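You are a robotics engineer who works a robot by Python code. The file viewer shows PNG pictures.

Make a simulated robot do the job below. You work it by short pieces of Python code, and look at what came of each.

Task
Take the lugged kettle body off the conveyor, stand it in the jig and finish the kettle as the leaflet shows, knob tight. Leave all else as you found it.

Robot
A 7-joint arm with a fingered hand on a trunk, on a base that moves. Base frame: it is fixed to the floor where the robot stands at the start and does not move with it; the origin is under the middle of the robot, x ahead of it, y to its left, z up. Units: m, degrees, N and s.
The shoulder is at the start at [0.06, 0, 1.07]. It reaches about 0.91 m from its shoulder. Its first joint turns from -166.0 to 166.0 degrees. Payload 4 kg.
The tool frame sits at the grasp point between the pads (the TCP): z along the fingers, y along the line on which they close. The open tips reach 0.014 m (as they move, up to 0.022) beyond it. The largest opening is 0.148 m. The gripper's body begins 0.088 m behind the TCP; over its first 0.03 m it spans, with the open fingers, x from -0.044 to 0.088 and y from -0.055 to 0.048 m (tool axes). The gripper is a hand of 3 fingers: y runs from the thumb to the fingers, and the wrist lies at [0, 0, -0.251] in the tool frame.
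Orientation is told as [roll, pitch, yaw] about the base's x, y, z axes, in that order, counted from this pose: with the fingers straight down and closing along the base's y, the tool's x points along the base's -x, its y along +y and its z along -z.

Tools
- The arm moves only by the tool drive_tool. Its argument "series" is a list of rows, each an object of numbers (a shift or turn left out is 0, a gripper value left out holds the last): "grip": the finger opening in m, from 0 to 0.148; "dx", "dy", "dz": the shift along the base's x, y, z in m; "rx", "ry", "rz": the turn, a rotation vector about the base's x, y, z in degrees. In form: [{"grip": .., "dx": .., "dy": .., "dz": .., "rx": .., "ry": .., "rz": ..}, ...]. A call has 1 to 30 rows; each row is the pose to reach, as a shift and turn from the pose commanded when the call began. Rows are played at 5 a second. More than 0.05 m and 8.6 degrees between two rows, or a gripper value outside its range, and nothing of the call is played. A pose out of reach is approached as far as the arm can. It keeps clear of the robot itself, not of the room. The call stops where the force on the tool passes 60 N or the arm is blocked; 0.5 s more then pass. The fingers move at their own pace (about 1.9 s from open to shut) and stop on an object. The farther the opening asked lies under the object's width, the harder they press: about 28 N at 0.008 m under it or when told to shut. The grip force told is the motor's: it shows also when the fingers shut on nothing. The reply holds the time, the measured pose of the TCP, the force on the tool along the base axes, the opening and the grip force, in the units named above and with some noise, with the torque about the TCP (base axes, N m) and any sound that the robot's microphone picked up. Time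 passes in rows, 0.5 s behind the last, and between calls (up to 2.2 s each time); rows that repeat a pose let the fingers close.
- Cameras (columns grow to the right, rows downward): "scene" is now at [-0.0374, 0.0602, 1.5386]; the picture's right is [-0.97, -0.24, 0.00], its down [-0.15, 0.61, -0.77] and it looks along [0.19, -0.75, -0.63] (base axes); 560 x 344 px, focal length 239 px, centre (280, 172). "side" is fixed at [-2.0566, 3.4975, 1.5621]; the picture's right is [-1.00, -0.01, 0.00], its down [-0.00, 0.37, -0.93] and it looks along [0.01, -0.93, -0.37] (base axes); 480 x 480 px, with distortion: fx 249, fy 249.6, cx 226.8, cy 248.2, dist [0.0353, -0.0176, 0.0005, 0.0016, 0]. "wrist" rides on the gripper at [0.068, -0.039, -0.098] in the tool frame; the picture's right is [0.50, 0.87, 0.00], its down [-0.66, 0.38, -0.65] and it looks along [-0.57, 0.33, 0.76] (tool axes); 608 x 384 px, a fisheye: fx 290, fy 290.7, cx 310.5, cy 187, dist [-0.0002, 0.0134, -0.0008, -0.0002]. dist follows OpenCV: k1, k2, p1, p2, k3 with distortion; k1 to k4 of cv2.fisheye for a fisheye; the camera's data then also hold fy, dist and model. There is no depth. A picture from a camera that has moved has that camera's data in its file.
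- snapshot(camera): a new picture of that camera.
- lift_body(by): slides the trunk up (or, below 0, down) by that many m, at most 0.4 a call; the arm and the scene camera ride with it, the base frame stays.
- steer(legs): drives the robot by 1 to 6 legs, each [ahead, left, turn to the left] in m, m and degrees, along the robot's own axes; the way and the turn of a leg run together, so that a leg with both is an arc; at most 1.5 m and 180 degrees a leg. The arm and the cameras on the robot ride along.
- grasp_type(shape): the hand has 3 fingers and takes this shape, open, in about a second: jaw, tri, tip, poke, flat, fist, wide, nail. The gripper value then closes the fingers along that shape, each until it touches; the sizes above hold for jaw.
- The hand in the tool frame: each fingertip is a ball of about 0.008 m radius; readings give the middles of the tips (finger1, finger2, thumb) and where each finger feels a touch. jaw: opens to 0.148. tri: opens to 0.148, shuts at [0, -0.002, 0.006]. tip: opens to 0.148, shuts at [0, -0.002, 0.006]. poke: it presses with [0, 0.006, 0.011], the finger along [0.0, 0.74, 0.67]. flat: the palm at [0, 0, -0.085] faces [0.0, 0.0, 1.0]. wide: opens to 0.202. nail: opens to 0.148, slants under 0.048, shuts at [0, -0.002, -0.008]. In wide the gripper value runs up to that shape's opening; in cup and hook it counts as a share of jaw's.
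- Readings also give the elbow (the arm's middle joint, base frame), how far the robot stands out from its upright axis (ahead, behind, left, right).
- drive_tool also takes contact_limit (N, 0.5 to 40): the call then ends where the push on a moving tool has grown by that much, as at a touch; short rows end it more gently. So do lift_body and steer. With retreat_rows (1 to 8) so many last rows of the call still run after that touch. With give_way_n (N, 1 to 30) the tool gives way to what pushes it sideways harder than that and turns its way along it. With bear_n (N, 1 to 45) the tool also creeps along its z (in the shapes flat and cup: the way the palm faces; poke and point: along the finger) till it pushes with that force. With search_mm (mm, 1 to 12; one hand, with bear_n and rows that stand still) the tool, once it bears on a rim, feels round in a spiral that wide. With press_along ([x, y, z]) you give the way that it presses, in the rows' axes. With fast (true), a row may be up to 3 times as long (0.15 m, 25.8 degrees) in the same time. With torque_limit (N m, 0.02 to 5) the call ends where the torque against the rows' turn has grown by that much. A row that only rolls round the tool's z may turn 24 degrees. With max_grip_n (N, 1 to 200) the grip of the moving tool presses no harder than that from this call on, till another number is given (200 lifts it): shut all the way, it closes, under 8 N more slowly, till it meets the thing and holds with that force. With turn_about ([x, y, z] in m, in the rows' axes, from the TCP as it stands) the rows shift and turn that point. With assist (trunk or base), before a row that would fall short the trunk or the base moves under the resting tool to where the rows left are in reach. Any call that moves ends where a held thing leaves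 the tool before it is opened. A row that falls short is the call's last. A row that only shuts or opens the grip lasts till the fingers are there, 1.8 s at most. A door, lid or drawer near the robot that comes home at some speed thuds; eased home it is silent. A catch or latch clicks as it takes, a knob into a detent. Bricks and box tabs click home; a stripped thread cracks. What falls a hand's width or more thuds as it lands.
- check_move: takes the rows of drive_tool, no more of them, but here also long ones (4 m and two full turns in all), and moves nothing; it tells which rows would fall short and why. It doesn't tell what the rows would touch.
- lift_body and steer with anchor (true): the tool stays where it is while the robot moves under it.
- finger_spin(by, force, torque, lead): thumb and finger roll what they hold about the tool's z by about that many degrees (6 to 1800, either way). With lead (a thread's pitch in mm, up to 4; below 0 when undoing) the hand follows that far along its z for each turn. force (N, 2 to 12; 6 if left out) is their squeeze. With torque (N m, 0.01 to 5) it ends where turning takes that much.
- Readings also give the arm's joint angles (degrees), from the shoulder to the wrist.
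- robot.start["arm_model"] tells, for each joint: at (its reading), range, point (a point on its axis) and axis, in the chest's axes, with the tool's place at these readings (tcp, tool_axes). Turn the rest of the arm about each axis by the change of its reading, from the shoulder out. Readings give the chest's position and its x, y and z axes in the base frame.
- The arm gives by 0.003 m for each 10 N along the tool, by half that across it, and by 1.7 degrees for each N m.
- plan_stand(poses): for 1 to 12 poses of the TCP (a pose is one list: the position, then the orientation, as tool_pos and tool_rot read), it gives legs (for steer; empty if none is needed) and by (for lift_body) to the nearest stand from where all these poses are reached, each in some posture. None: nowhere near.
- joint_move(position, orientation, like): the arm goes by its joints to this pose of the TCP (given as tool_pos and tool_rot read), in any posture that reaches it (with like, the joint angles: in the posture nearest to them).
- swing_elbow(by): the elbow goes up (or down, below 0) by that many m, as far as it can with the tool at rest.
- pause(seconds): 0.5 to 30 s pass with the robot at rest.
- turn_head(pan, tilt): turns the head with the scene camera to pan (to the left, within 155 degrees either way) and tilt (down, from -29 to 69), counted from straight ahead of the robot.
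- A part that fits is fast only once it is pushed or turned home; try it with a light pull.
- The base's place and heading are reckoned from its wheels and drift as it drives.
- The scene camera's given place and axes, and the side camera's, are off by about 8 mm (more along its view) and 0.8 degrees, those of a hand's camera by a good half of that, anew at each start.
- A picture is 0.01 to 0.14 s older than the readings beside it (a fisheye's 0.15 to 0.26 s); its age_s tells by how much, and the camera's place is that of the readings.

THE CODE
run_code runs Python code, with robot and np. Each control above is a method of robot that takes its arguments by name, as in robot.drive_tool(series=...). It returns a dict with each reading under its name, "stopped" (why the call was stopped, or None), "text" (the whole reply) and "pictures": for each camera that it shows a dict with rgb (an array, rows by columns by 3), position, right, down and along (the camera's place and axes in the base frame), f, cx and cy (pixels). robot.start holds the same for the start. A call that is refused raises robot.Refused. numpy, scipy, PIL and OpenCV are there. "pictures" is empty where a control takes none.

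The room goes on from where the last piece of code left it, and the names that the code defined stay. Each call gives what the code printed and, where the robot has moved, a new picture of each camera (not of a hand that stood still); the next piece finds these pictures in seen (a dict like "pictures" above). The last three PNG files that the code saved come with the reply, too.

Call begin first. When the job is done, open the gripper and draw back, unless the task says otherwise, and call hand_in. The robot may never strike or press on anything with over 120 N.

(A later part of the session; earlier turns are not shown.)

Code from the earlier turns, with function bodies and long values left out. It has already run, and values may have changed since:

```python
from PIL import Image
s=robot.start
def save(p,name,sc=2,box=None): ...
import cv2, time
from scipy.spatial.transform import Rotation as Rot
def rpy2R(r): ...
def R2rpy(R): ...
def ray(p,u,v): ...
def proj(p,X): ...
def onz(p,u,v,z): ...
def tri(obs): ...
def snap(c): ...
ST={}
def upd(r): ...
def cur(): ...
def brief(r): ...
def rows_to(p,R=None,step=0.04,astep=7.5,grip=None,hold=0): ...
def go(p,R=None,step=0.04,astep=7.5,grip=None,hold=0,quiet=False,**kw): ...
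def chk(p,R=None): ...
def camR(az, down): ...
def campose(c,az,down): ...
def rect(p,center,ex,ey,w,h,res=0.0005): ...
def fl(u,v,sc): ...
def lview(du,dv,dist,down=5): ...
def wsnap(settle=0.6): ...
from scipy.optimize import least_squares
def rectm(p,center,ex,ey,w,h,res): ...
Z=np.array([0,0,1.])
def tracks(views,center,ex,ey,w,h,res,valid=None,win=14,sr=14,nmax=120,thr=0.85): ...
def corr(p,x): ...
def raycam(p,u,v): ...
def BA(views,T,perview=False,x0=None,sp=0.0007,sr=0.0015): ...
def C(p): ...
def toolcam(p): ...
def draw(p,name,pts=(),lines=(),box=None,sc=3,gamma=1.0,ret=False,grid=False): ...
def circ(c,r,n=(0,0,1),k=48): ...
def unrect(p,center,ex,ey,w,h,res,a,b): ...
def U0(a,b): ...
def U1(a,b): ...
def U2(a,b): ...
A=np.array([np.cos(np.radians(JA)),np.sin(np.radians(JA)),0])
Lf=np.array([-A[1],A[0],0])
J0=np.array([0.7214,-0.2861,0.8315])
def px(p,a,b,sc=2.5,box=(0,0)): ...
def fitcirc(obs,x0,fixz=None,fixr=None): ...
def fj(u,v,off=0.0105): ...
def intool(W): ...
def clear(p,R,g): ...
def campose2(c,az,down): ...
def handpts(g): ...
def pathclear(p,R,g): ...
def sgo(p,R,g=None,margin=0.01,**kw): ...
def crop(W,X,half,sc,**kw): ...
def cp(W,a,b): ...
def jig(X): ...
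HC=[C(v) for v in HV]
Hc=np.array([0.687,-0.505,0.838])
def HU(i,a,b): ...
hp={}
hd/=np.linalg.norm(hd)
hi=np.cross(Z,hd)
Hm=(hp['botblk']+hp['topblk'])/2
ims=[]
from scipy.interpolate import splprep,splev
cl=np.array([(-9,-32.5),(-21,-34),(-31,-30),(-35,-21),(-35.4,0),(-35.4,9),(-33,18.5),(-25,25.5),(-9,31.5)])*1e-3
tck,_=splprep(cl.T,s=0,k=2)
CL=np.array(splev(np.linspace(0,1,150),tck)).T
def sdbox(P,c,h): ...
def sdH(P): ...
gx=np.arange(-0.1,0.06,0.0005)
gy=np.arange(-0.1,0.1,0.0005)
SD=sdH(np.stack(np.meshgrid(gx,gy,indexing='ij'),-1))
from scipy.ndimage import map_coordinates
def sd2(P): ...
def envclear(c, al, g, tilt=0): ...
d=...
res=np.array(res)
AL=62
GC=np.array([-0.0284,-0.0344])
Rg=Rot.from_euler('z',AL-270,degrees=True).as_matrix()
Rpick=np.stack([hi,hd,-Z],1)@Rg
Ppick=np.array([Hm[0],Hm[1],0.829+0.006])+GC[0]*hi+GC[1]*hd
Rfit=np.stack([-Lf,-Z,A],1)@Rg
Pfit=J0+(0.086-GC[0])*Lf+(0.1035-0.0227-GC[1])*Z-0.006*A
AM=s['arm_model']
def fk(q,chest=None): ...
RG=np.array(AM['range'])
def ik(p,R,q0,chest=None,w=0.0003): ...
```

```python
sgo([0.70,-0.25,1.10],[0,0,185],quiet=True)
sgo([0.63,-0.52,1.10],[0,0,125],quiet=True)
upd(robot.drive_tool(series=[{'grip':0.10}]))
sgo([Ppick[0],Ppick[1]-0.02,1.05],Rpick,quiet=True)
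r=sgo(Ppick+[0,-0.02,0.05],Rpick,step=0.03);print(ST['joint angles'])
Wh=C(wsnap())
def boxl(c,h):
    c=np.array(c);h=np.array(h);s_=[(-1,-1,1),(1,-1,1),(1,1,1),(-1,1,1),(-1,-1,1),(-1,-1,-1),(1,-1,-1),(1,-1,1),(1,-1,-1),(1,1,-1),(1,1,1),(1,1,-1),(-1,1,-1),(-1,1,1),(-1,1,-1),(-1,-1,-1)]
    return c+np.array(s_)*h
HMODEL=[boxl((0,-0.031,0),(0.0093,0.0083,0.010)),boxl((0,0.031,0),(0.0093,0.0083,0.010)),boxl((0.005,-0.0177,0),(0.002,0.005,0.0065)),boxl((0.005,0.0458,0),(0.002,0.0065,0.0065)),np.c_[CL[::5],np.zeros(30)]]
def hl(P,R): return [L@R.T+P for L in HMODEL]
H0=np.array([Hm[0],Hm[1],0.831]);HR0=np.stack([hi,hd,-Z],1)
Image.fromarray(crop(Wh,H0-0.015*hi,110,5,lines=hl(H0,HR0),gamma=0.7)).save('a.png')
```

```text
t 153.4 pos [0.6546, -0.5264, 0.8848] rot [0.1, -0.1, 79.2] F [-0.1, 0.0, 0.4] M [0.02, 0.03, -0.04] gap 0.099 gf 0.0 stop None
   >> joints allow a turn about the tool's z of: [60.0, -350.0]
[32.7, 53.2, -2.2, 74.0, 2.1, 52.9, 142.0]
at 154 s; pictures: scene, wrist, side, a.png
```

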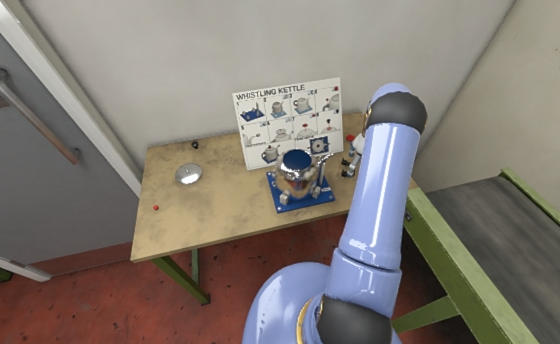

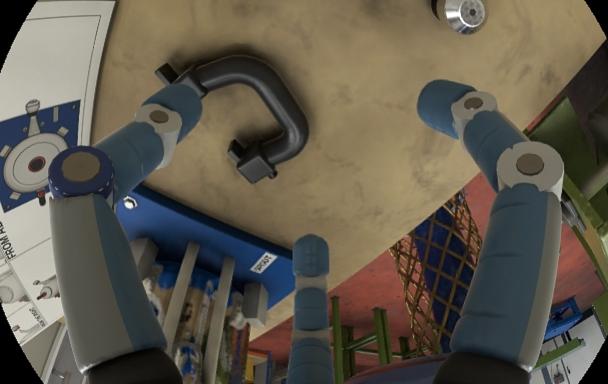

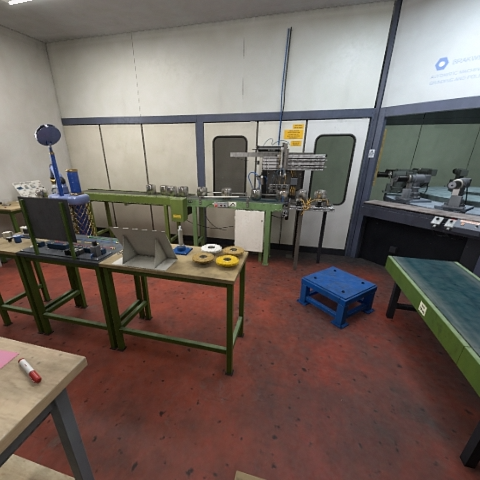

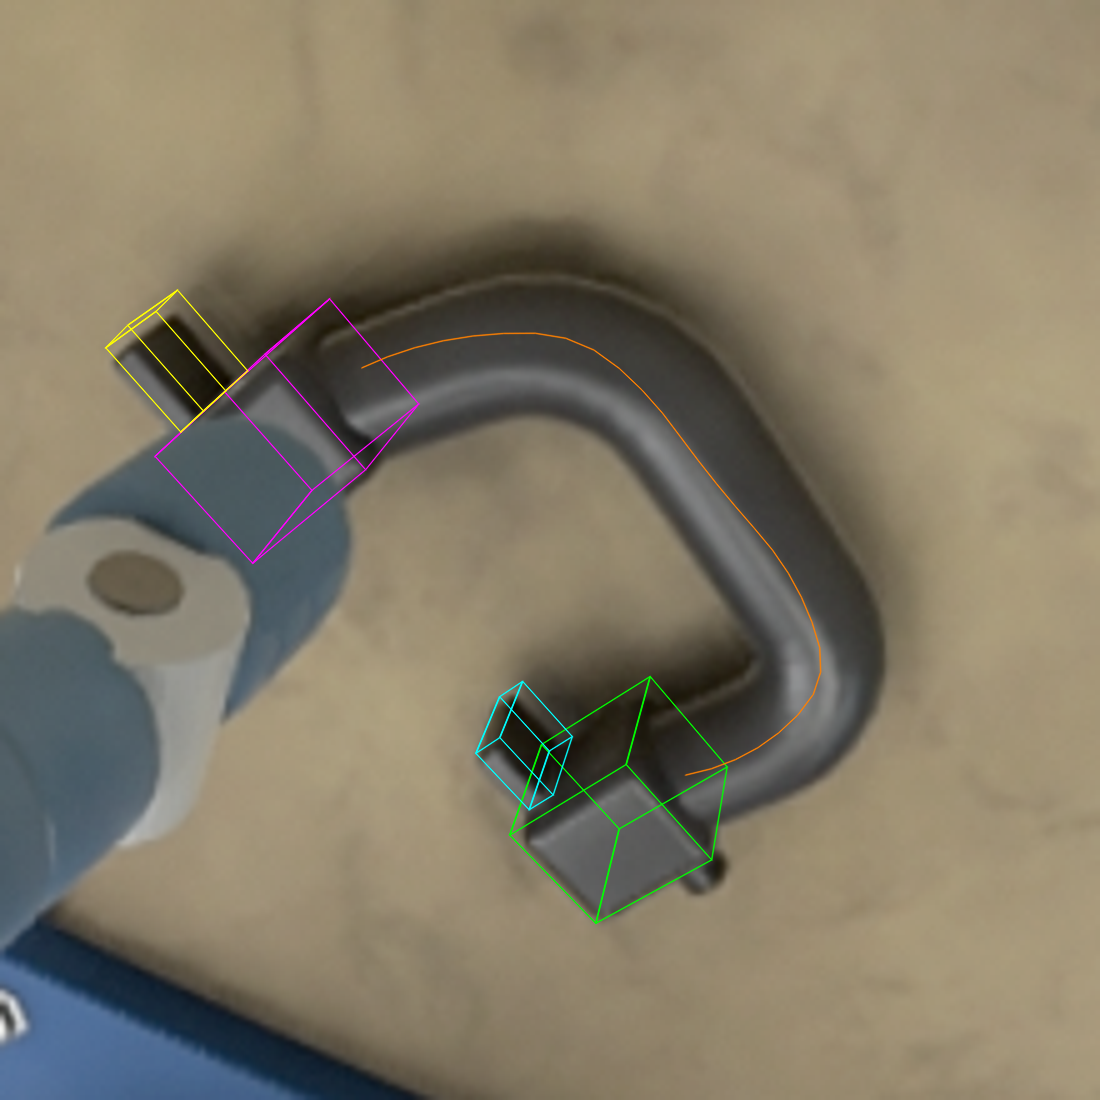

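```python
def fine(p,R,n=1,tol=0.0005):
    if np.shape(R)==(3,): R=rpy2R(R)
    for i in range(n+1):
        W=C(wsnap(0.5));d=np.array(p)-W['tp'];rv=Rot.from_matrix(R@W['tR'].T).as_rotvec(degrees=True)
        if i==n or (np.linalg.norm(d)<tol and np.linalg.norm(rv)<0.3): break
        if np.linalg.norm(rv)<0.3: rv*=0
        upd(robot.drive_tool(series=[dict(zip(('dx','dy','dz','rx','ry','rz'),map(float,[*d,*rv])))]))
    print('fine err mm',np.round(d*1e3,1),np.round(rv,1));return W
def rel(d,rv=(0,0,0),n=1,hold=0,grip=None,quiet=False,**kw):
    rows=[dict(zip(('dx','dy','dz','rx','ry','rz'),map(float,np.r_[d,rv]*i/n))) for i in range(1,n+1)]
    if grip is not None:
        for r_ in rows: r_['grip']=grip
    r=upd(robot.drive_tool(series=rows+[rows[-1]]*hold,**kw))
    if not quiet: brief(r)
    return r
def grip(g,n=1,**kw):
    r=upd(robot.drive_tool(series=[{'grip':g}]*n,**kw));brief(r);print('   tips',r['fingertips']);return r
grip(0.038)
Ppick=Ppick-0.0005*hd-0.0003*hi
go(Ppick+[0,0,0.025],Rpick,step=0.02,quiet=True);W=fine(Ppick+[0,0,0.025],Rpick)
r=rel([0,0,-0.032],n=22,contact_limit=3)
r=upd(robot.pause(seconds=0.6));brief(r);print(r['fingertips'])
```

```text
t 155.8 pos [0.6549, -0.5265, 0.885] rot [0.0, 0.0, 79.2] F [-0.8, -0.2, 0.0] M [-0.02, -0.01, 0.01] gap 0.038 gf 0.1 stop None
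   >> mean force: [-0.1, -0.12, -0.19]
   >> joints allow a turn about the tool's z of: [60.0, -350.0]
   tips [[0.0227, 0.013, 0.0064], [-0.023, 0.0134, 0.0064], [0.0003, -0.027, 0.0061]]
fine err mm [ 0.8 -1.1  0.2] [ 0.   0.  -0.1]
t 162.5 pos [0.6568, -0.506, 0.8341] rot [0.0, 0.0, 79.2] F [-0.3, 0.1, 1.5] M [0.03, -0.04, 0.02] gap 0.0387 gf 0.1 stop stopped in row 21: the force on the tool changed by as much as was asked; the commanded pose now lies on the row's line, as far along as the tool got
   >> touch: [[0.0219, 0.0134, 0.0149], [-0.0231, 0.0126, 0.015], -]
   >> joints allow a turn about the tool's z of: [60.0, -350.0]
   >> stopped in row 21: the force on the tool changed by as much as was asked; the commanded pose now lies on the row's line, as far along as the tool got
t 163.1 pos [0.6568, -0.506, 0.8341] rot [0.0, 0.0, 79.2] F [-0.8, 0.6, 1.8] M [-0.01, 0.0, 0.0] gap 0.0387 gf 0.1 stop None
   >> mean force: [0.36, -0.07, 0.94]
   >> touch: [[0.0217, 0.0139, 0.0153], [-0.0229, 0.0123, 0.0153], -]
[[0.0227, 0.013, 0.0064], [-0.0233, 0.0142, 0.0053], [0.0003, -0.027, 0.0061]]
at 163 s; pictures: scene, wrist, side
```

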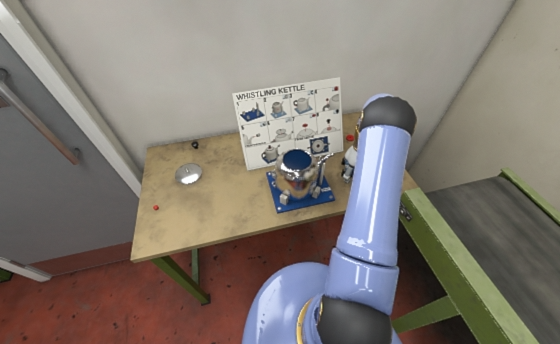

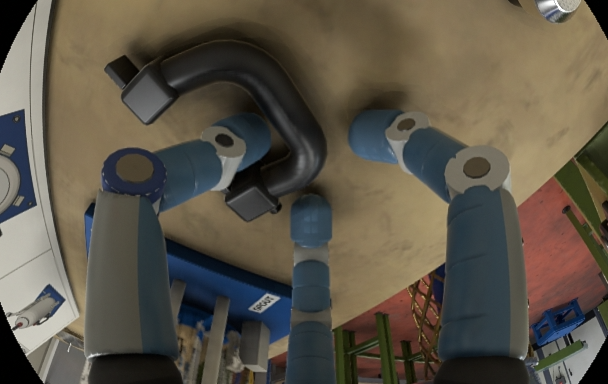

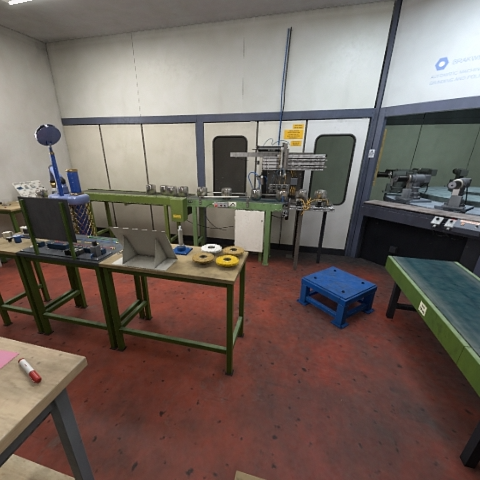

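```python
rel([0,0,0.0012],quiet=True)
r=grip(0.0,max_grip_n=8)
W1_=wsnap()
r=grip(0.0,n=3,max_grip_n=22)
W2_=wsnap()
Image.fromarray(np.hstack([W1_['rgb'][:300,60:460],W2_['rgb'][:300,60:460]])).resize((1600,600)).save('a.png')
```

```text
t 164.9 pos [0.657, -0.5063, 0.8359] rot [0.0, 0.0, 79.2] F [0.5, 0.8, 0.3] M [-0.02, -0.04, 0.0] gap 0.0173 gf 8.0 stop None
   >> mean force: [0.05, 0.24, 0.23]
   >> touch: [[0.0121, 0.0026, 0.0056], [-0.0096, 0.003, 0.0065], [0.0003, -0.0122, 0.0059]]
   >> joints allow a turn about the tool's z of: [60.0, -350.0]
   tips [[0.0142, 0.0089, 0.0054], [-0.0141, 0.0079, 0.0062], [-0.0002, -0.017, 0.0064]]
t 166.1 pos [0.657, -0.5064, 0.8359] rot [0.0, 0.0, 79.2] F [-0.2, 0.2, -1.0] M [-0.03, 0.0, -0.03] gap 0.019 gf 22.3 stop None
   >> mean force: [0.04, -0.29, 0.1]
   >> touch: [[0.0116, 0.0025, 0.005], [-0.0083, 0.0045, 0.0052], [-0.0002, -0.0109, 0.0048]]
   >> joints allow a turn about the tool's z of: [60.0, -350.0]
   tips [[0.0114, 0.0081, 0.0033], [-0.0118, 0.0079, 0.0048], [0.0007, -0.0157, 0.0051]]
at 167 s; pictures: scene, wrist, side, a.png
```

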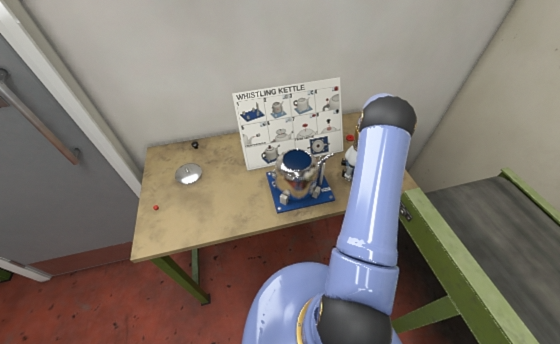

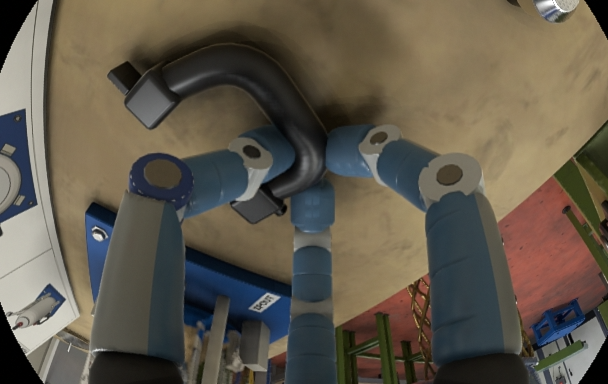

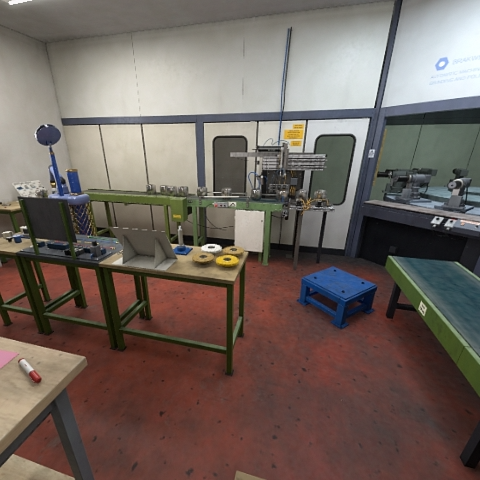

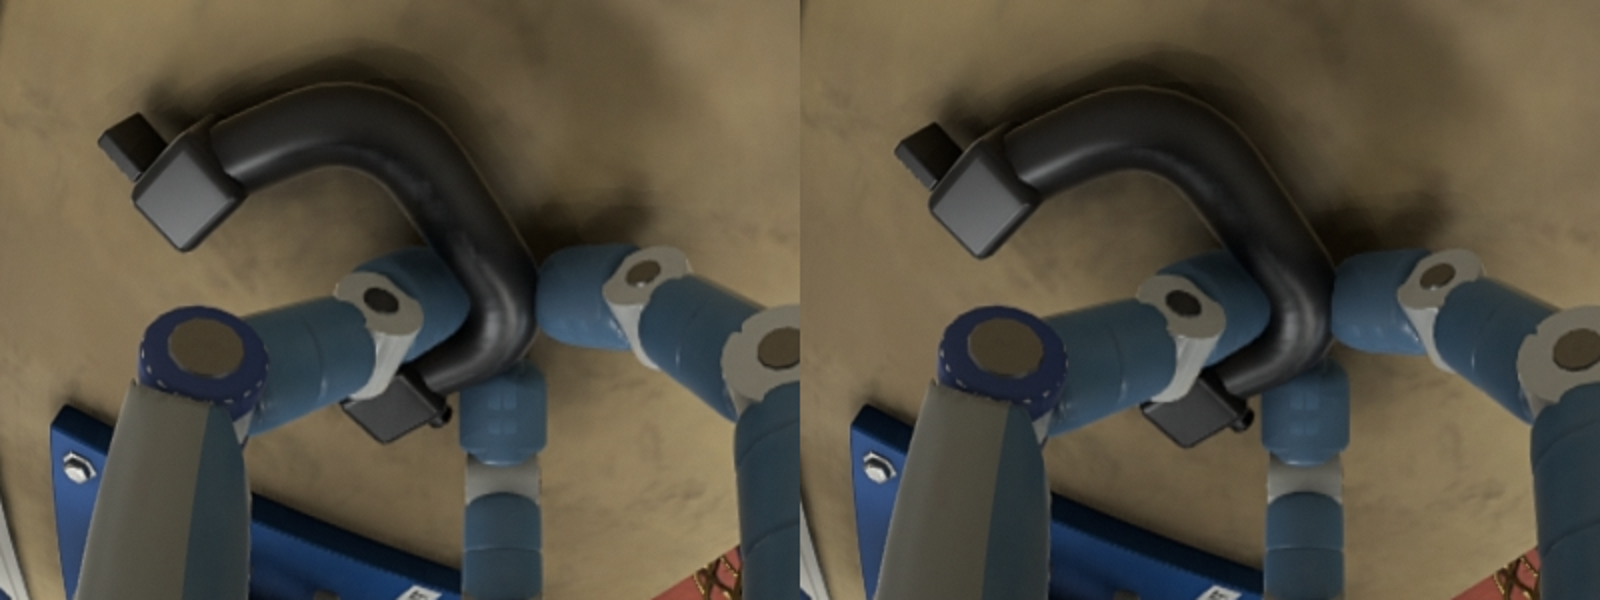

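```python
rel([0,0,0.03],n=5,hold=3)
W3_=wsnap(1.0)
T=toolcam(W3_)
Rin=Rg.T;Pin=Rg.T@np.array([-GC[0],-GC[1],0])+[0,0,0.004]
draw(T,'a.png',box=(80,20,380,240),sc=5,gamma=0.65,lines=hl(Pin,Rin))
draw(T,'b.png',box=(80,20,380,240),sc=5,gamma=0.55,grid=True)
```

```text
t 168.1 pos [0.6578, -0.5062, 0.8583] rot [0.1, 0.0, 79.2] F [-0.6, 0.3, 0.1] M [-0.02, 0.02, 0.0] gap 0.0057 gf 0.0 stop stopped in row 5: the held thing left the tool; the commanded pose is now the measured one
   >> joints allow a turn about the tool's z of: [60.0, -350.0]
   >> stopped in row 5: the held thing left the tool; the commanded pose is now the measured one
at 169 s; pictures: scene, wrist, side, a.png, b.png
```

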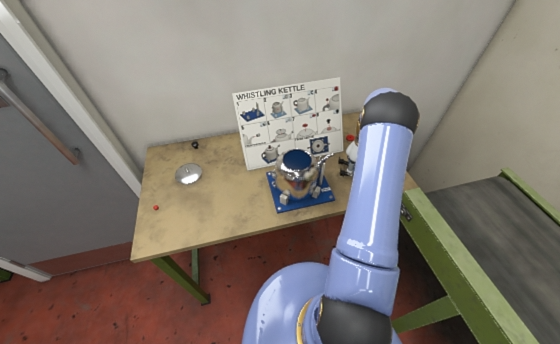

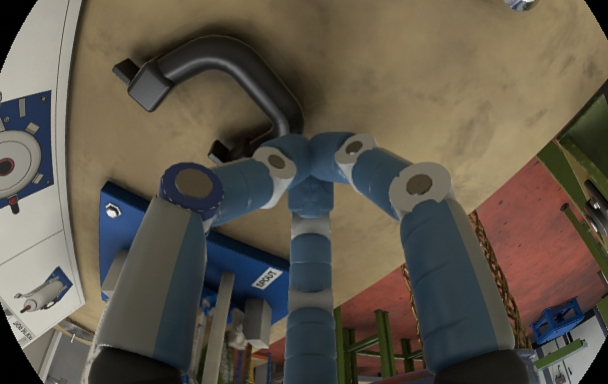

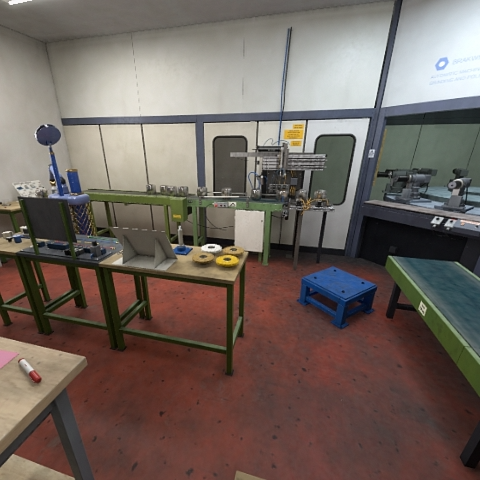

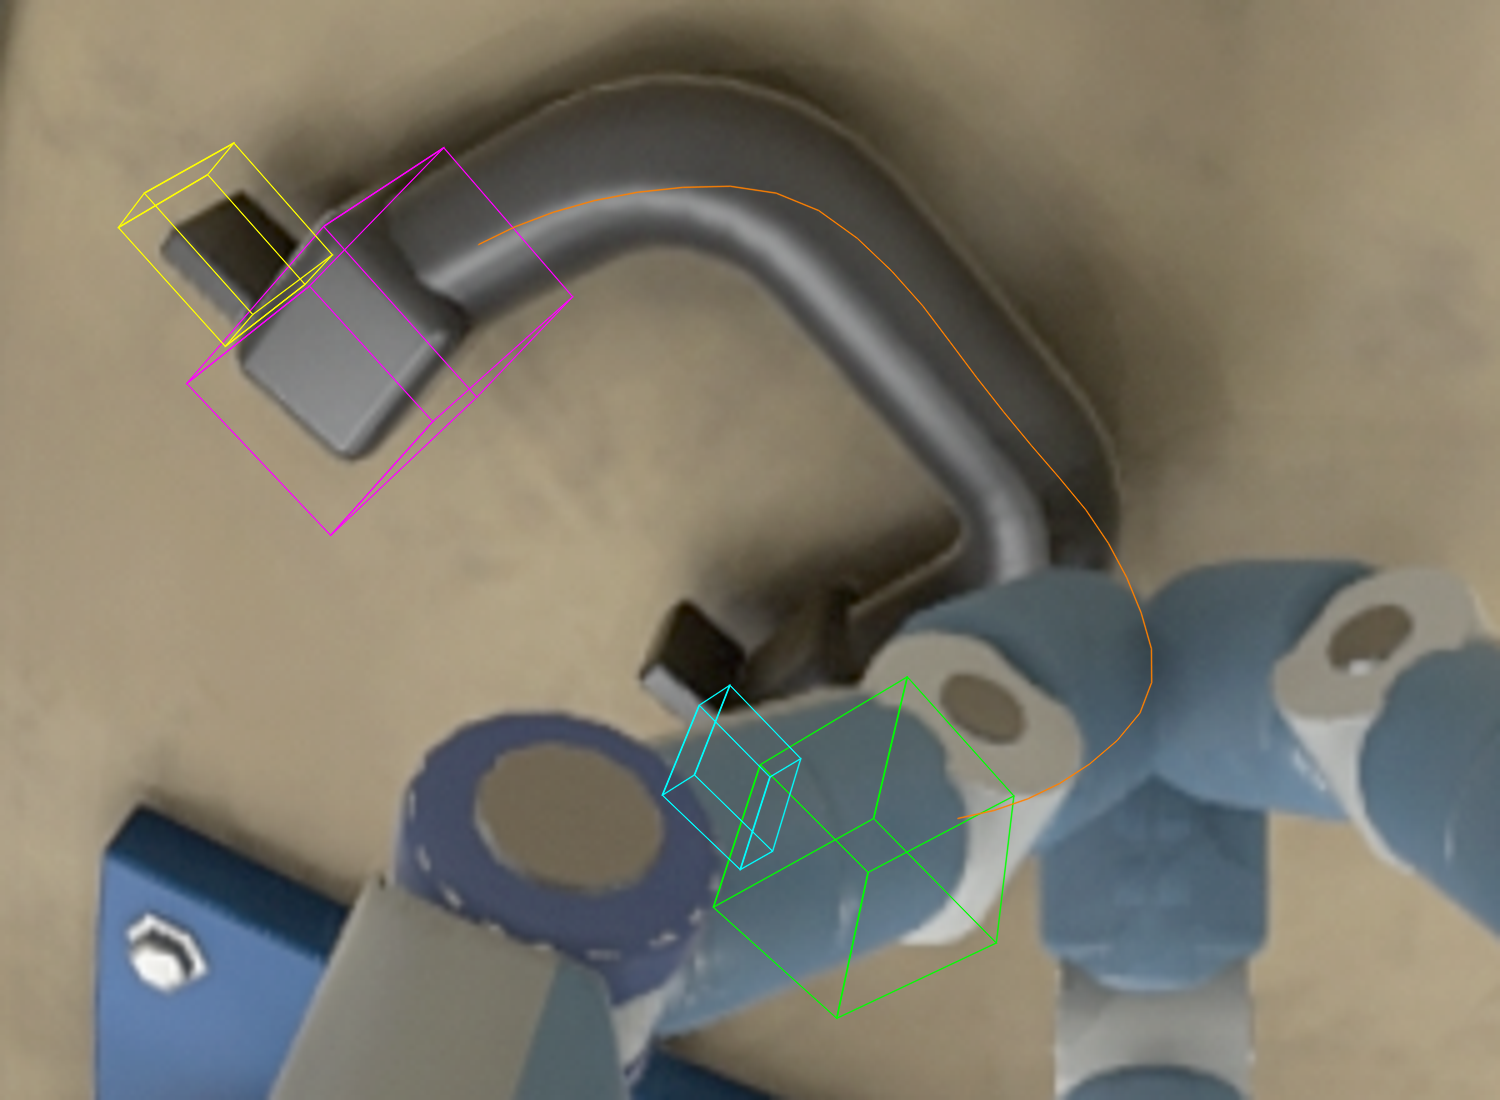

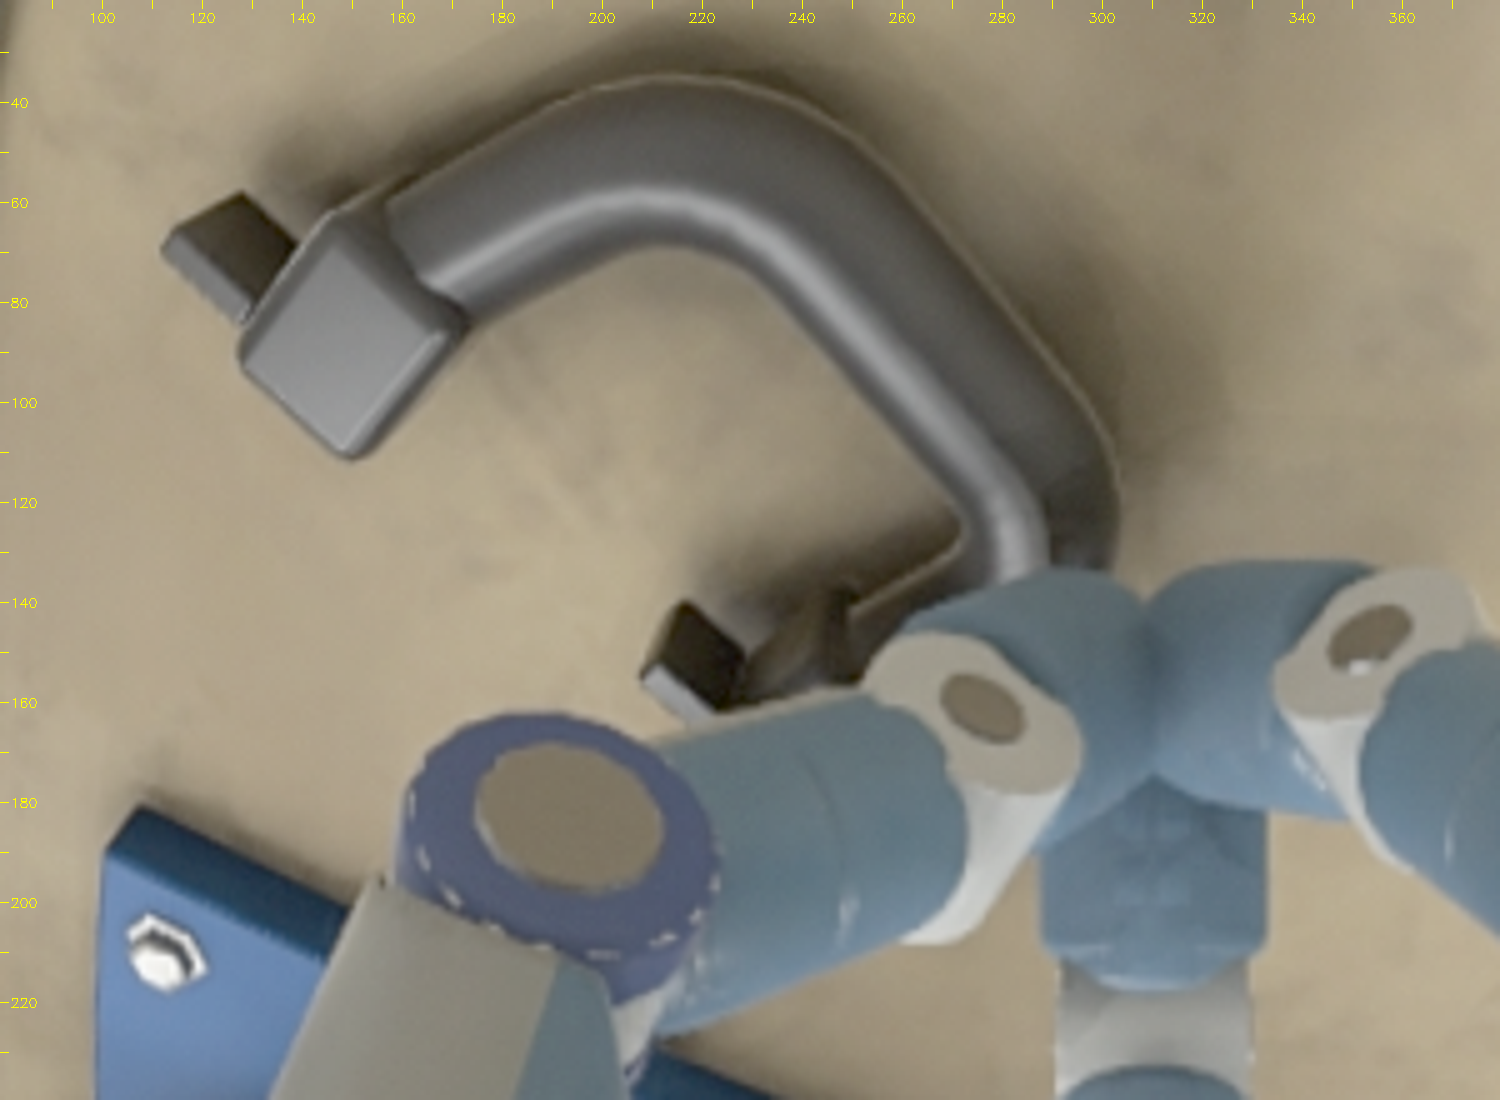

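```python
rel([0,0,0.025],n=2,quiet=True);grip(0.12)
Wh=C(wsnap())
Image.fromarray(crop(Wh,H0-0.015*hi,110,5,lines=hl(H0,HR0),gamma=0.7)).save('a.png')
```

```text
t 171.3 pos [0.6565, -0.5048, 0.8825] rot [0.0, 0.0, 79.2] F [0.3, 0.1, -0.2] M [0.02, 0.01, -0.01] gap 0.1183 gf 0.0 stop None
   >> mean force: [0.16, -0.04, 0.09]
   >> joints allow a turn about the tool's z of: [60.0, -350.0]
   tips [[0.0587, 0.0338, 0.0058], [-0.0582, 0.034, 0.0061], [-0.0008, -0.0678, 0.0057]]
at 172 s; pictures: scene, wrist, side, a.png
```

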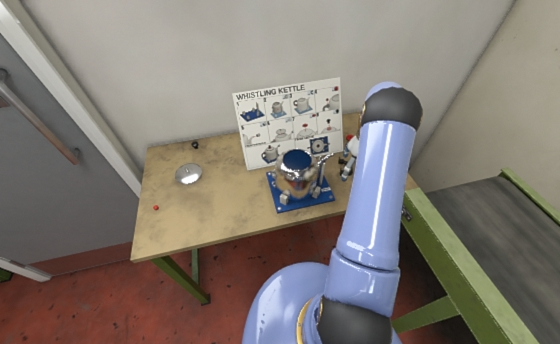

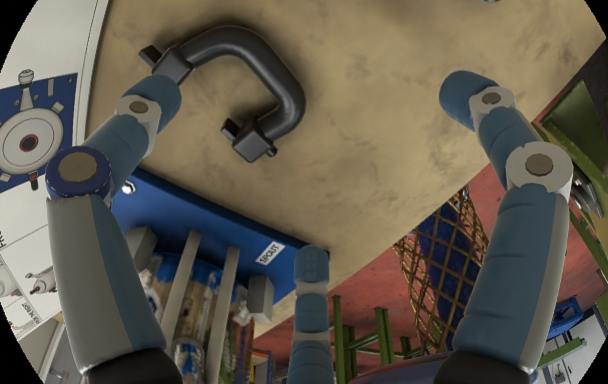

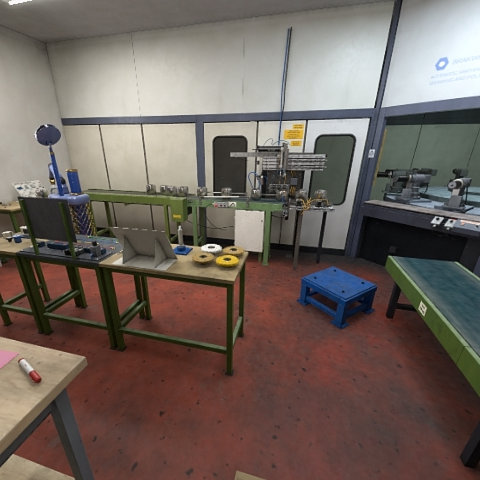

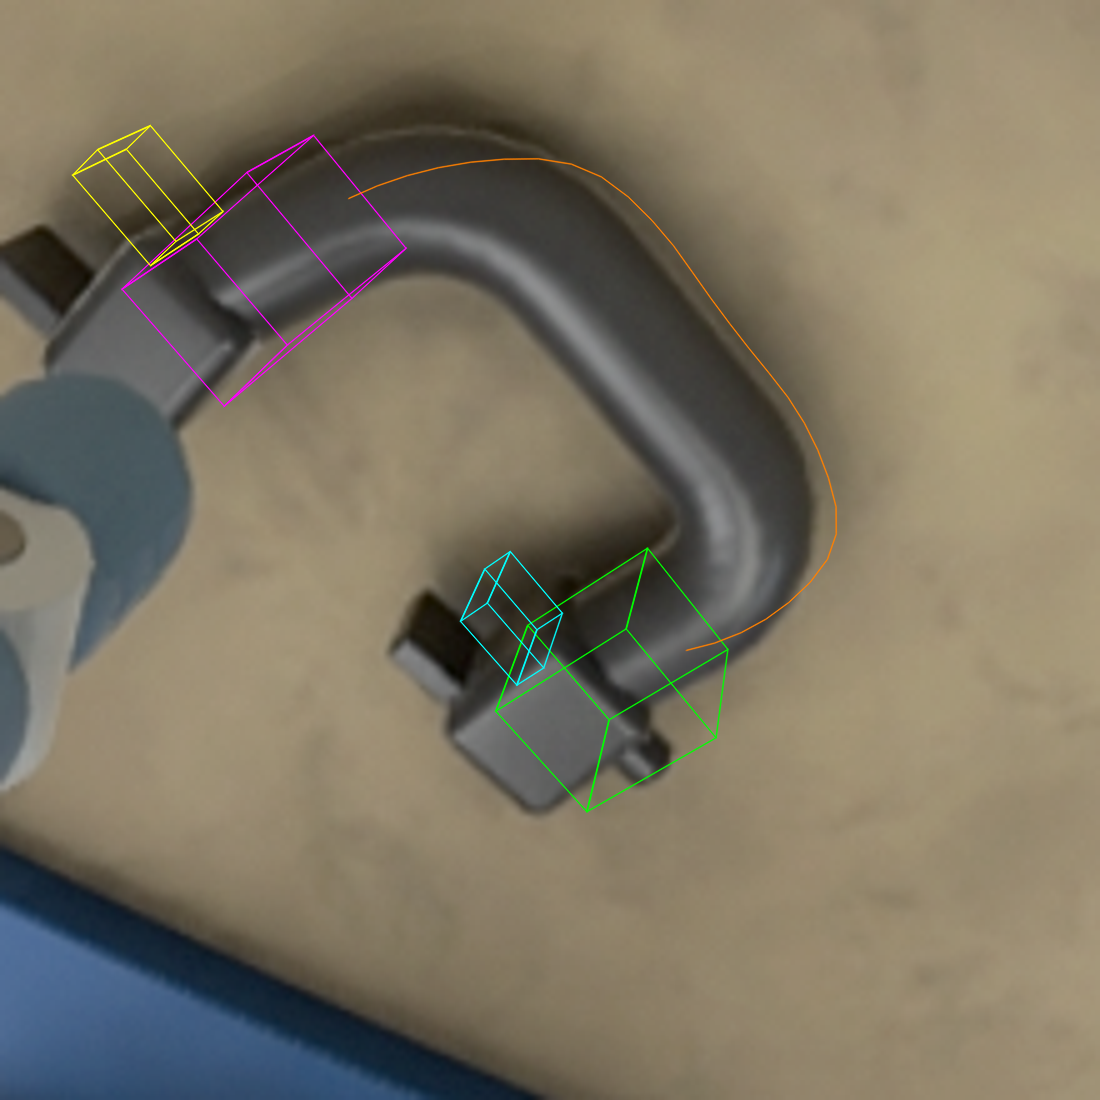

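```python
def seg_edges(W,P,R,margin=14,dbg=False):
    im=np.asarray(W['rgb']).astype('float32');up=cv2.resize(im,None,fx=3,fy=3,interpolation=cv2.INTER_CUBIC)
    r_,g_,b_=up[...,0],up[...,1],up[...,2]
    sat=cv2.GaussianBlur((r_-b_),(0,0),1.0)/(cv2.GaussianBlur(r_,(0,0),1.0)+12)
    allp=proj(W,np.vstack(hl(P,R)));hull=cv2.convexHull((allp*3+1).astype('int32'));roi=np.zeros(sat.shape,np.uint8);cv2.fillConvexPoly(roi,hull,1);roi=cv2.dilate(roi,np.ones((margin*6+1,)*2))
    blue=cv2.dilate(((b_-r_)>14).astype('uint8'),np.ones((19,19)))|cv2.dilate((up.min(2)>135).astype('uint8'),np.ones((25,25)))
    m=((sat<0.15)&(roi>0)&(up.max(2)<150)&((b_-r_)<14)).astype('uint8');m=cv2.morphologyEx(m,cv2.MORPH_OPEN,np.ones((5,5)));m=cv2.morphologyEx(m,cv2.MORPH_CLOSE,np.ones((7,7)))
    cs,_=cv2.findContours(m,cv2.RETR_EXTERNAL,cv2.CHAIN_APPROX_NONE)
    c=np.vstack([c[:,0] for c in cs if cv2.contourArea(c)>2500]);roi=cv2.erode(roi,np.ones((7,7)),borderValue=0)
    c=c[(blue[c[:,1],c[:,0]]==0)&(roi[c[:,1],c[:,0]]>0)][::6]
    return (c-1)/3.
HS=dict(rt=0.0075,bx=0.0093,by=0.0083,bz=0.010,ti=0.005,tt=0.002,tw=0.006,lu=0.010,ll=0.013,pi=-0.0024,pl=0.007)
cl0=cl.copy()
def mkcl(c):
    tck,_=splprep(c.T,s=0,k=2,u=np.r_[0,np.cumsum(np.linalg.norm(np.diff(cl0,axis=0),axis=1))]);return np.array(splev(np.linspace(0,tck[0][-1],90),tck)).T
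def sd3(P,S,CLx):
    d=np.sqrt((((P[...,None,:2]-CLx)**2).sum(-1)).min(-1)+P[...,2]**2)-S['rt']
    for sg in(-1,1): d=np.minimum(d,sdbox(P,(0,sg*0.031,0),np.array([S['bx'],S['by'],S['bz']])-0.002)-0.002)
    for y0,L in((-0.031,S['lu']),(0.031,S['ll'])): d=np.minimum(d,sdbox(P,(S['ti'],y0+S['by']+L/2-0.001,0),np.array([S['tt'],L/2+0.001,S['tw']])-0.0005)-0.0005)
    q=np.stack([np.hypot(P[...,0]-S['pi'],P[...,2]),P[...,1]],-1)
    return np.minimum(d,sdbox(q,(0,-0.031-S['by']),(0.003,S['pl'])))
def silres(W,D,P,R,S,CLx):
    o=R.T@(W['position']-P);d=D@R;zs=np.linspace(-0.011,0.011,23)
    X=o+d[:,None]*((zs[None]-o[2])/d[:,2:3])[...,None]
    return sd3(X,S,CLx).min(1)*1e3
def rays(W,E): return np.array([ray(W,*e)[1] for e in E])
HW=HC[:];HD=[]
for W in HW:
    E=seg_edges(W,H0,HR0);W['E']=E;HD.append(rays(W,E))
keys=list(HS)
def f(x):
    P=H0+x[:3];R=Rot.from_rotvec(x[3:6]).as_matrix()@HR0;S={k:HS[k]+x[6+i] for i,k in enumerate(keys)};CLx=mkcl(cl0+x[17:35].reshape(-1,2))
    out=[]
    for i,(W,D) in enumerate(zip(HW,HD)): out.append(silres(W,D,P+x[35+3*i:38+3*i],R,S,CLx))
    return np.concatenate(out+[x[6:17]*300,x[17:35]*400,x[35:]*1500])
t0=time.time()
so=least_squares(f,np.zeros(47),loss='soft_l1',f_scale=0.25,x_scale=0.001,diff_step=None,max_nfev=12)
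x=so.x;print(time.time()-t0,H0+x[:3],np.degrees(x[3:6])@HR0,{k:round((HS[k]+x[6+i])*1e3,1) for i,k in enumerate(keys)},np.round((cl0+x[17:35].reshape(-1,2))*1e3,1).tolist(),x[35:]*1e3,np.median(np.abs(so.fun)))
ims=[]
for W in HW[:3]:
    im=crop(W,H0-0.015*hi,75,4,gamma=0.7)
    for e in W['E']: cv2.circle(im,tuple(np.round((e+0.5-W['box'][:2])*4-0.5).astype(int).tolist()),1,(0,255,0),-1)
    ims.append(im)
Image.fromarray(np.hstack(ims)).save('a.png')
```

```text
13.387386560440063 [ 0.7018 -0.5048  0.8329] [-0.2698  0.9584  0.3419] {'rt': np.float64(5.9), 'bx': np.float64(8.4), 'by': np.float64(7.2), 'bz': np.float64(8.9), 'ti': np.float64(5.2), 'tt': np.float64(0.2), 'tw': np.float64(12.5), 'lu': np.float64(12.4), 'll': np.float64(13.2), 'pi': np.float64(-2.5), 'pl': np.float64(6.7)} [[-9.4, -31.2], [-21.2, -33.1], [-30.1, -30.2], [-33.7, -21.9], [-35.5, -0.2], [-35.3, 9.3], [-30.7, 19.0], [-24.9, 23.3], [-8.5, 29.1]] [ 0.0222 -0.0032 -0.0691 -0.0846 -0.0335  0.8699 -0.1346  0.6552  0.0621
  0.2195 -0.1782 -0.611 ] 0.2870260561379755
at 172 s; pictures: a.png
```

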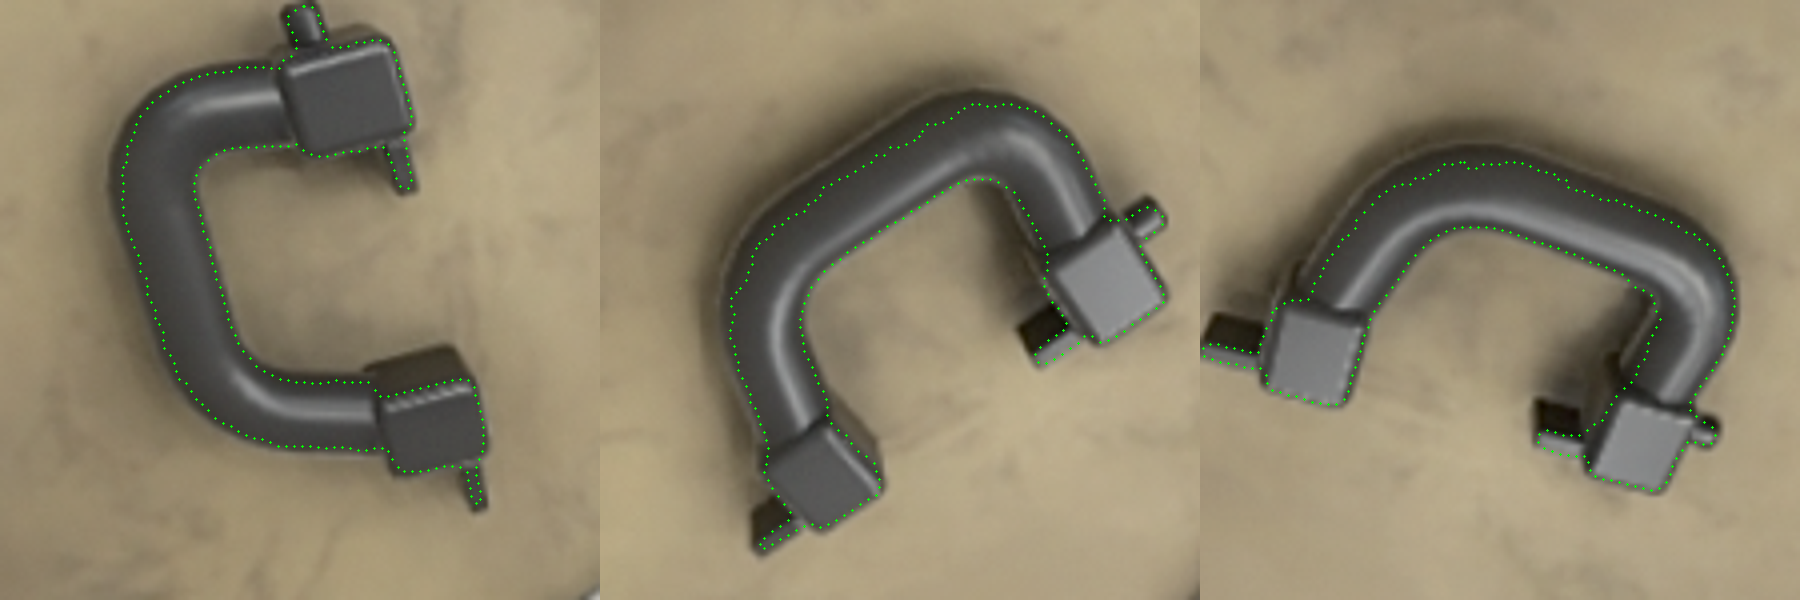

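```python
def rays(W,E):
    E=np.asarray(E,float);x=(E[:,0]-W['cx'])/W['f'];y=(E[:,1]-W['cy'])/W['fy'];td=np.hypot(x,y)+1e-12;k=W['dist'];t=td.copy()
    for i in range(12): t=td/(1+k[0]*t**2+k[1]*t**4+k[2]*t**6+k[3]*t**8)
    return np.outer(x/td*np.sin(t),W['right'])+np.outer(y/td*np.sin(t),W['down'])+np.outer(np.cos(t),W['along'])
import contourpy
```

```text
Traceback (most recent call last):
  File "code47", line 6, in <module>
    import contourpy
ModuleNotFoundError: No module named 'contourpy'
at 172 s; pictures: none, as the robot has not moved
```

```python
def outline(W,P,R,S,CLx,step=3):
    allp=proj(W,np.vstack(hl(P,R)));u0,v0=np.maximum(allp.min(0)-28,0).astype(int);u1,v1=np.minimum(allp.max(0)+28,[607,383]).astype(int)
    U,V=np.meshgrid(np.arange(u0,u1,2),np.arange(v0,v1,2));F=silres(W,rays(W,np.c_[U.ravel(),V.ravel()]),P,R,S,CLx[::2]).reshape(U.shape)
    F=cv2.resize(F.astype('float32'),None,fx=8,fy=8,interpolation=cv2.INTER_LINEAR)
    cs,_=cv2.findContours((F<0).astype('uint8'),cv2.RETR_EXTERNAL,cv2.CHAIN_APPROX_NONE);c=np.vstack([c[:,0] for c in cs])[::step*4]
    gy_,gx_=np.gradient(F);n=np.c_[gx_[c[:,1],c[:,0]],gy_[c[:,1],c[:,0]]];n/=np.linalg.norm(n,axis=1)[:,None]+1e-9
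    return ((c+0.5)/8-0.5)*2+[u0,v0]+n*0.12,n
def edges(W,P,R,S,CLx,rng=3,occ=None):
    c,n=outline(W,P,R,S,CLx);im=np.asarray(W['rgb']).astype('float32');L=np.sqrt(im[...,0]+5)
    ts=np.arange(-rng-0.75,rng+0.76,0.25);Q=c[:,None]+ts[None,:,None]*n[:,None];tg=np.c_[-n[:,1],n[:,0]]
    pr=sum(map_coordinates(L,[(Q+k*tg[:,None])[...,1],(Q+k*tg[:,None])[...,0]],order=3,mode='nearest') for k in(-1,0,1))/3
    g=pr[:,6:]-pr[:,:-6];i=g.argmax(1);ok=(g.max(1)>0.7)&(i>0)&(i<g.shape[1]-1)
    bl=cv2.dilate(((im[...,2]-im[...,0])>14).astype('uint8'),np.ones((7,7)))
    if occ is not None: bl=bl|occ
    E=c+ts[3:-3][i][:,None]*n;ok&=(E[:,0]>2)&(E[:,0]<605)&(E[:,1]>2)&(E[:,1]<381);E=E[ok]
    return E[bl[E[:,1].astype(int),E[:,0].astype(int)]==0]
def unpack(x): return H0+x[:3],Rot.from_rotvec(x[3:6]).as_matrix()@HR0,{k:HS[k]+x[6+i] for i,k in enumerate(keys)},mkcl(cl0+x[17:35].reshape(-1,2))
x=np.zeros(47);x[:3]=[-0.0003,0.0005,0]
for it in range(2):
    P,R,S,CLx=unpack(x)
    for i,W in enumerate(HW): W['E']=edges(W,P+x[35+3*i:38+3*i],R,S,CLx,rng=3-it);HD[i]=rays(W,W['E'])
    so=least_squares(f,x,loss='cauchy',f_scale=0.3,x_scale=0.001,max_nfev=10);x=so.x
print(H0+x[:3],np.degrees(x[3:6])@HR0,{k:float(round((HS[k]+x[6+i])*1e3,1)) for i,k in enumerate(keys)},np.round((cl0+x[17:35].reshape(-1,2))*1e3,1).tolist(),x[35:]*1e3,np.median(np.abs(so.fun)))
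P,R,S,CLx=unpack(x)
def showfit(W,P,R,half=75,sc=4,c=None):
    im=crop(W,P-0.015*R[:,0] if c is None else c,half,sc,gamma=0.7)
    for col,EE in(((0,255,0),W.get('E',[])),((255,0,255),outline(W,P,R,S,CLx)[0])):
        for e in EE: cv2.circle(im,tuple(np.round((e+0.5-W['box'][:2])*sc-0.5).astype(int).tolist()),1,col,-1)
    return im
Image.fromarray(np.hstack([showfit(W,P+x[35+3*i:38+3*i],R) for i,W in enumerate(HW[:3])])).save('a.png')
```

```text
[ 0.7019 -0.505   0.8309] [0.3846 2.2609 0.0301] {'rt': 7.3, 'bx': 9.7, 'by': 8.2, 'bz': 10.7, 'ti': 6.8, 'tt': 0.1, 'tw': 15.9, 'lu': 10.2, 'll': 13.2, 'pi': -2.1, 'pl': 7.2} [[-9.2, -31.5], [-24.0, -33.3], [-30.8, -29.7], [-34.0, -24.7], [-35.8, -0.7], [-36.0, 9.2], [-31.9, 18.2], [-24.6, 23.9], [0.5, 31.3]] [ 0.0448 -0.0698 -0.8036 -0.1334  0.2058  0.0856  0.1341  0.9092  0.0297
 -0.0455 -0.0995 -0.654 ] 0.09953942013377938
at 172 s; pictures: a.png
```

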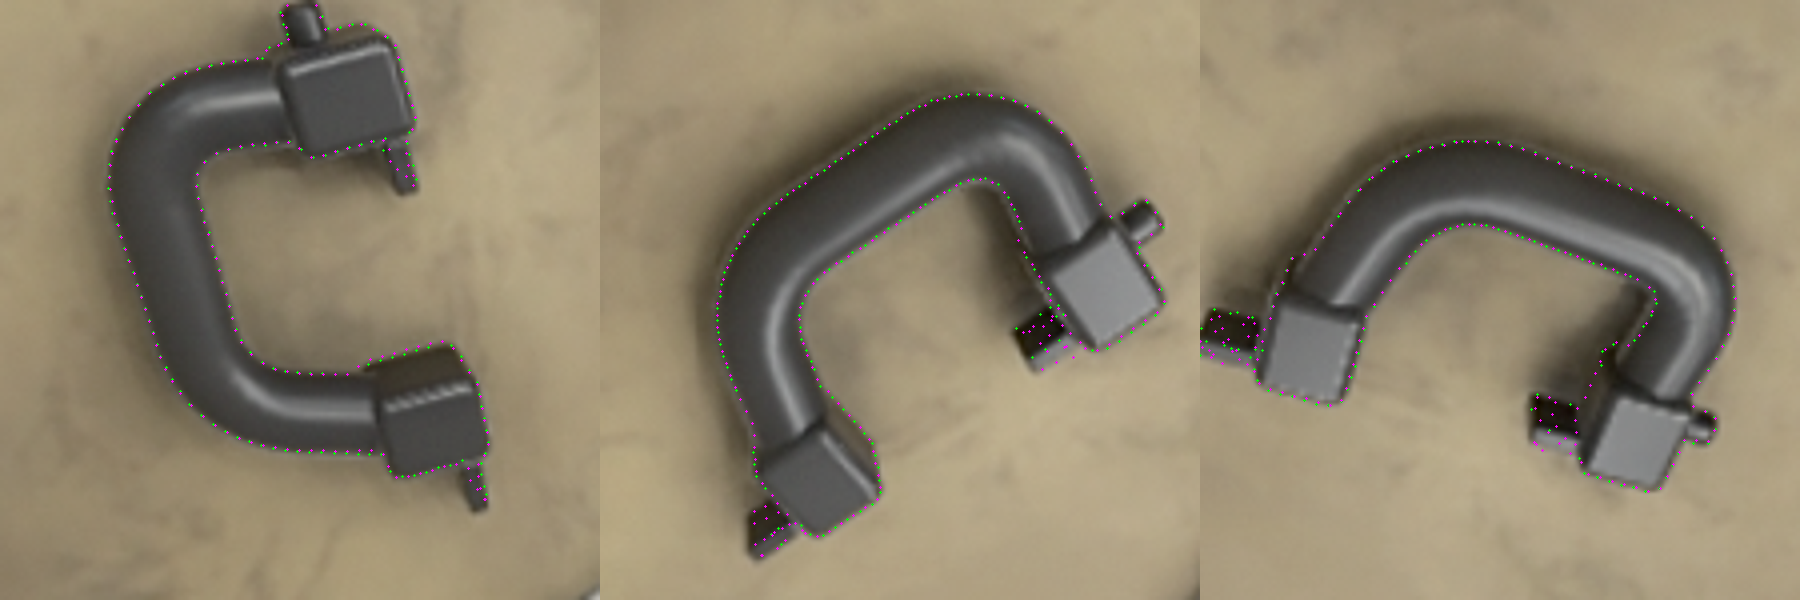

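```python
S.update(tt=0.002,tw=0.0068,ti=0.0052)
HMODEL=[boxl((0,-0.031,0),(S['bx'],S['by'],S['bz'])),boxl((0,0.031,0),(S['bx'],S['by'],S['bz'])),boxl((S['ti'],-0.0228+0.0051,0),(S['tt'],0.0051,S['tw'])),boxl((S['ti'],0.0392+0.0066,0),(S['tt'],0.0066,S['tw'])),np.c_[CLx[::3],np.zeros(30)]]
HRt=R.copy();H0t=P.copy()
def fitpose(W,P,R,planar=False,its=(6,3,2),occ=None,pr=(100,3)):
    for rg in its:
        E=edges(W,P,R,S,CLx,rng=rg,occ=occ);D=rays(W,E)
        def mk(y): 
            if planar: y=y*[1,1,0,0,0,1]
            return P+y[:3],Rot.from_rotvec(y[3:]).as_matrix()@R
        so=least_squares(lambda y:np.r_[silres(W,D,*mk(y),S,CLx),y[:3]*pr[0],y[3:]*pr[1]],np.zeros(6),loss='cauchy',f_scale=0.12*rg,x_scale=[0.001]*3+[0.02]*3,max_nfev=20)
        P,R=mk(so.x)
    W['E']=E;print('fit n',len(E),'med',np.median(np.abs(so.fun)).round(2));return P,R
Wh['box']=None;_=crop(Wh,H0-0.015*hi,110,5)
a=onz(*cp(Wh,530,730),0.8416);b=onz(*cp(Wh,135,345),0.8416);d=b-a;d/=np.linalg.norm(d)
dth=np.arctan2(d[1],d[0])-np.arctan2(hd[1],hd[0]);print(np.degrees(dth))
P1=a+0.031*d;P1[2]=H0t[2];R1=Rot.from_rotvec([0,0,dth]).as_matrix()@HRt
P1,R1=fitpose(Wh,P1,R1,planar=True);print(P1,R1)
Image.fromarray(showfit(Wh,P1,R1,110,5)).save('a.png')
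```

```text
4.519030956000916
fit n 143 med 0.14
[ 0.7105 -0.4987  0.8309] [[ 0.5402  0.8414  0.0157]
 [ 0.8406 -0.5404  0.0368]
 [ 0.0394 -0.0067 -0.9992]]
at 172 s; pictures: a.png
```

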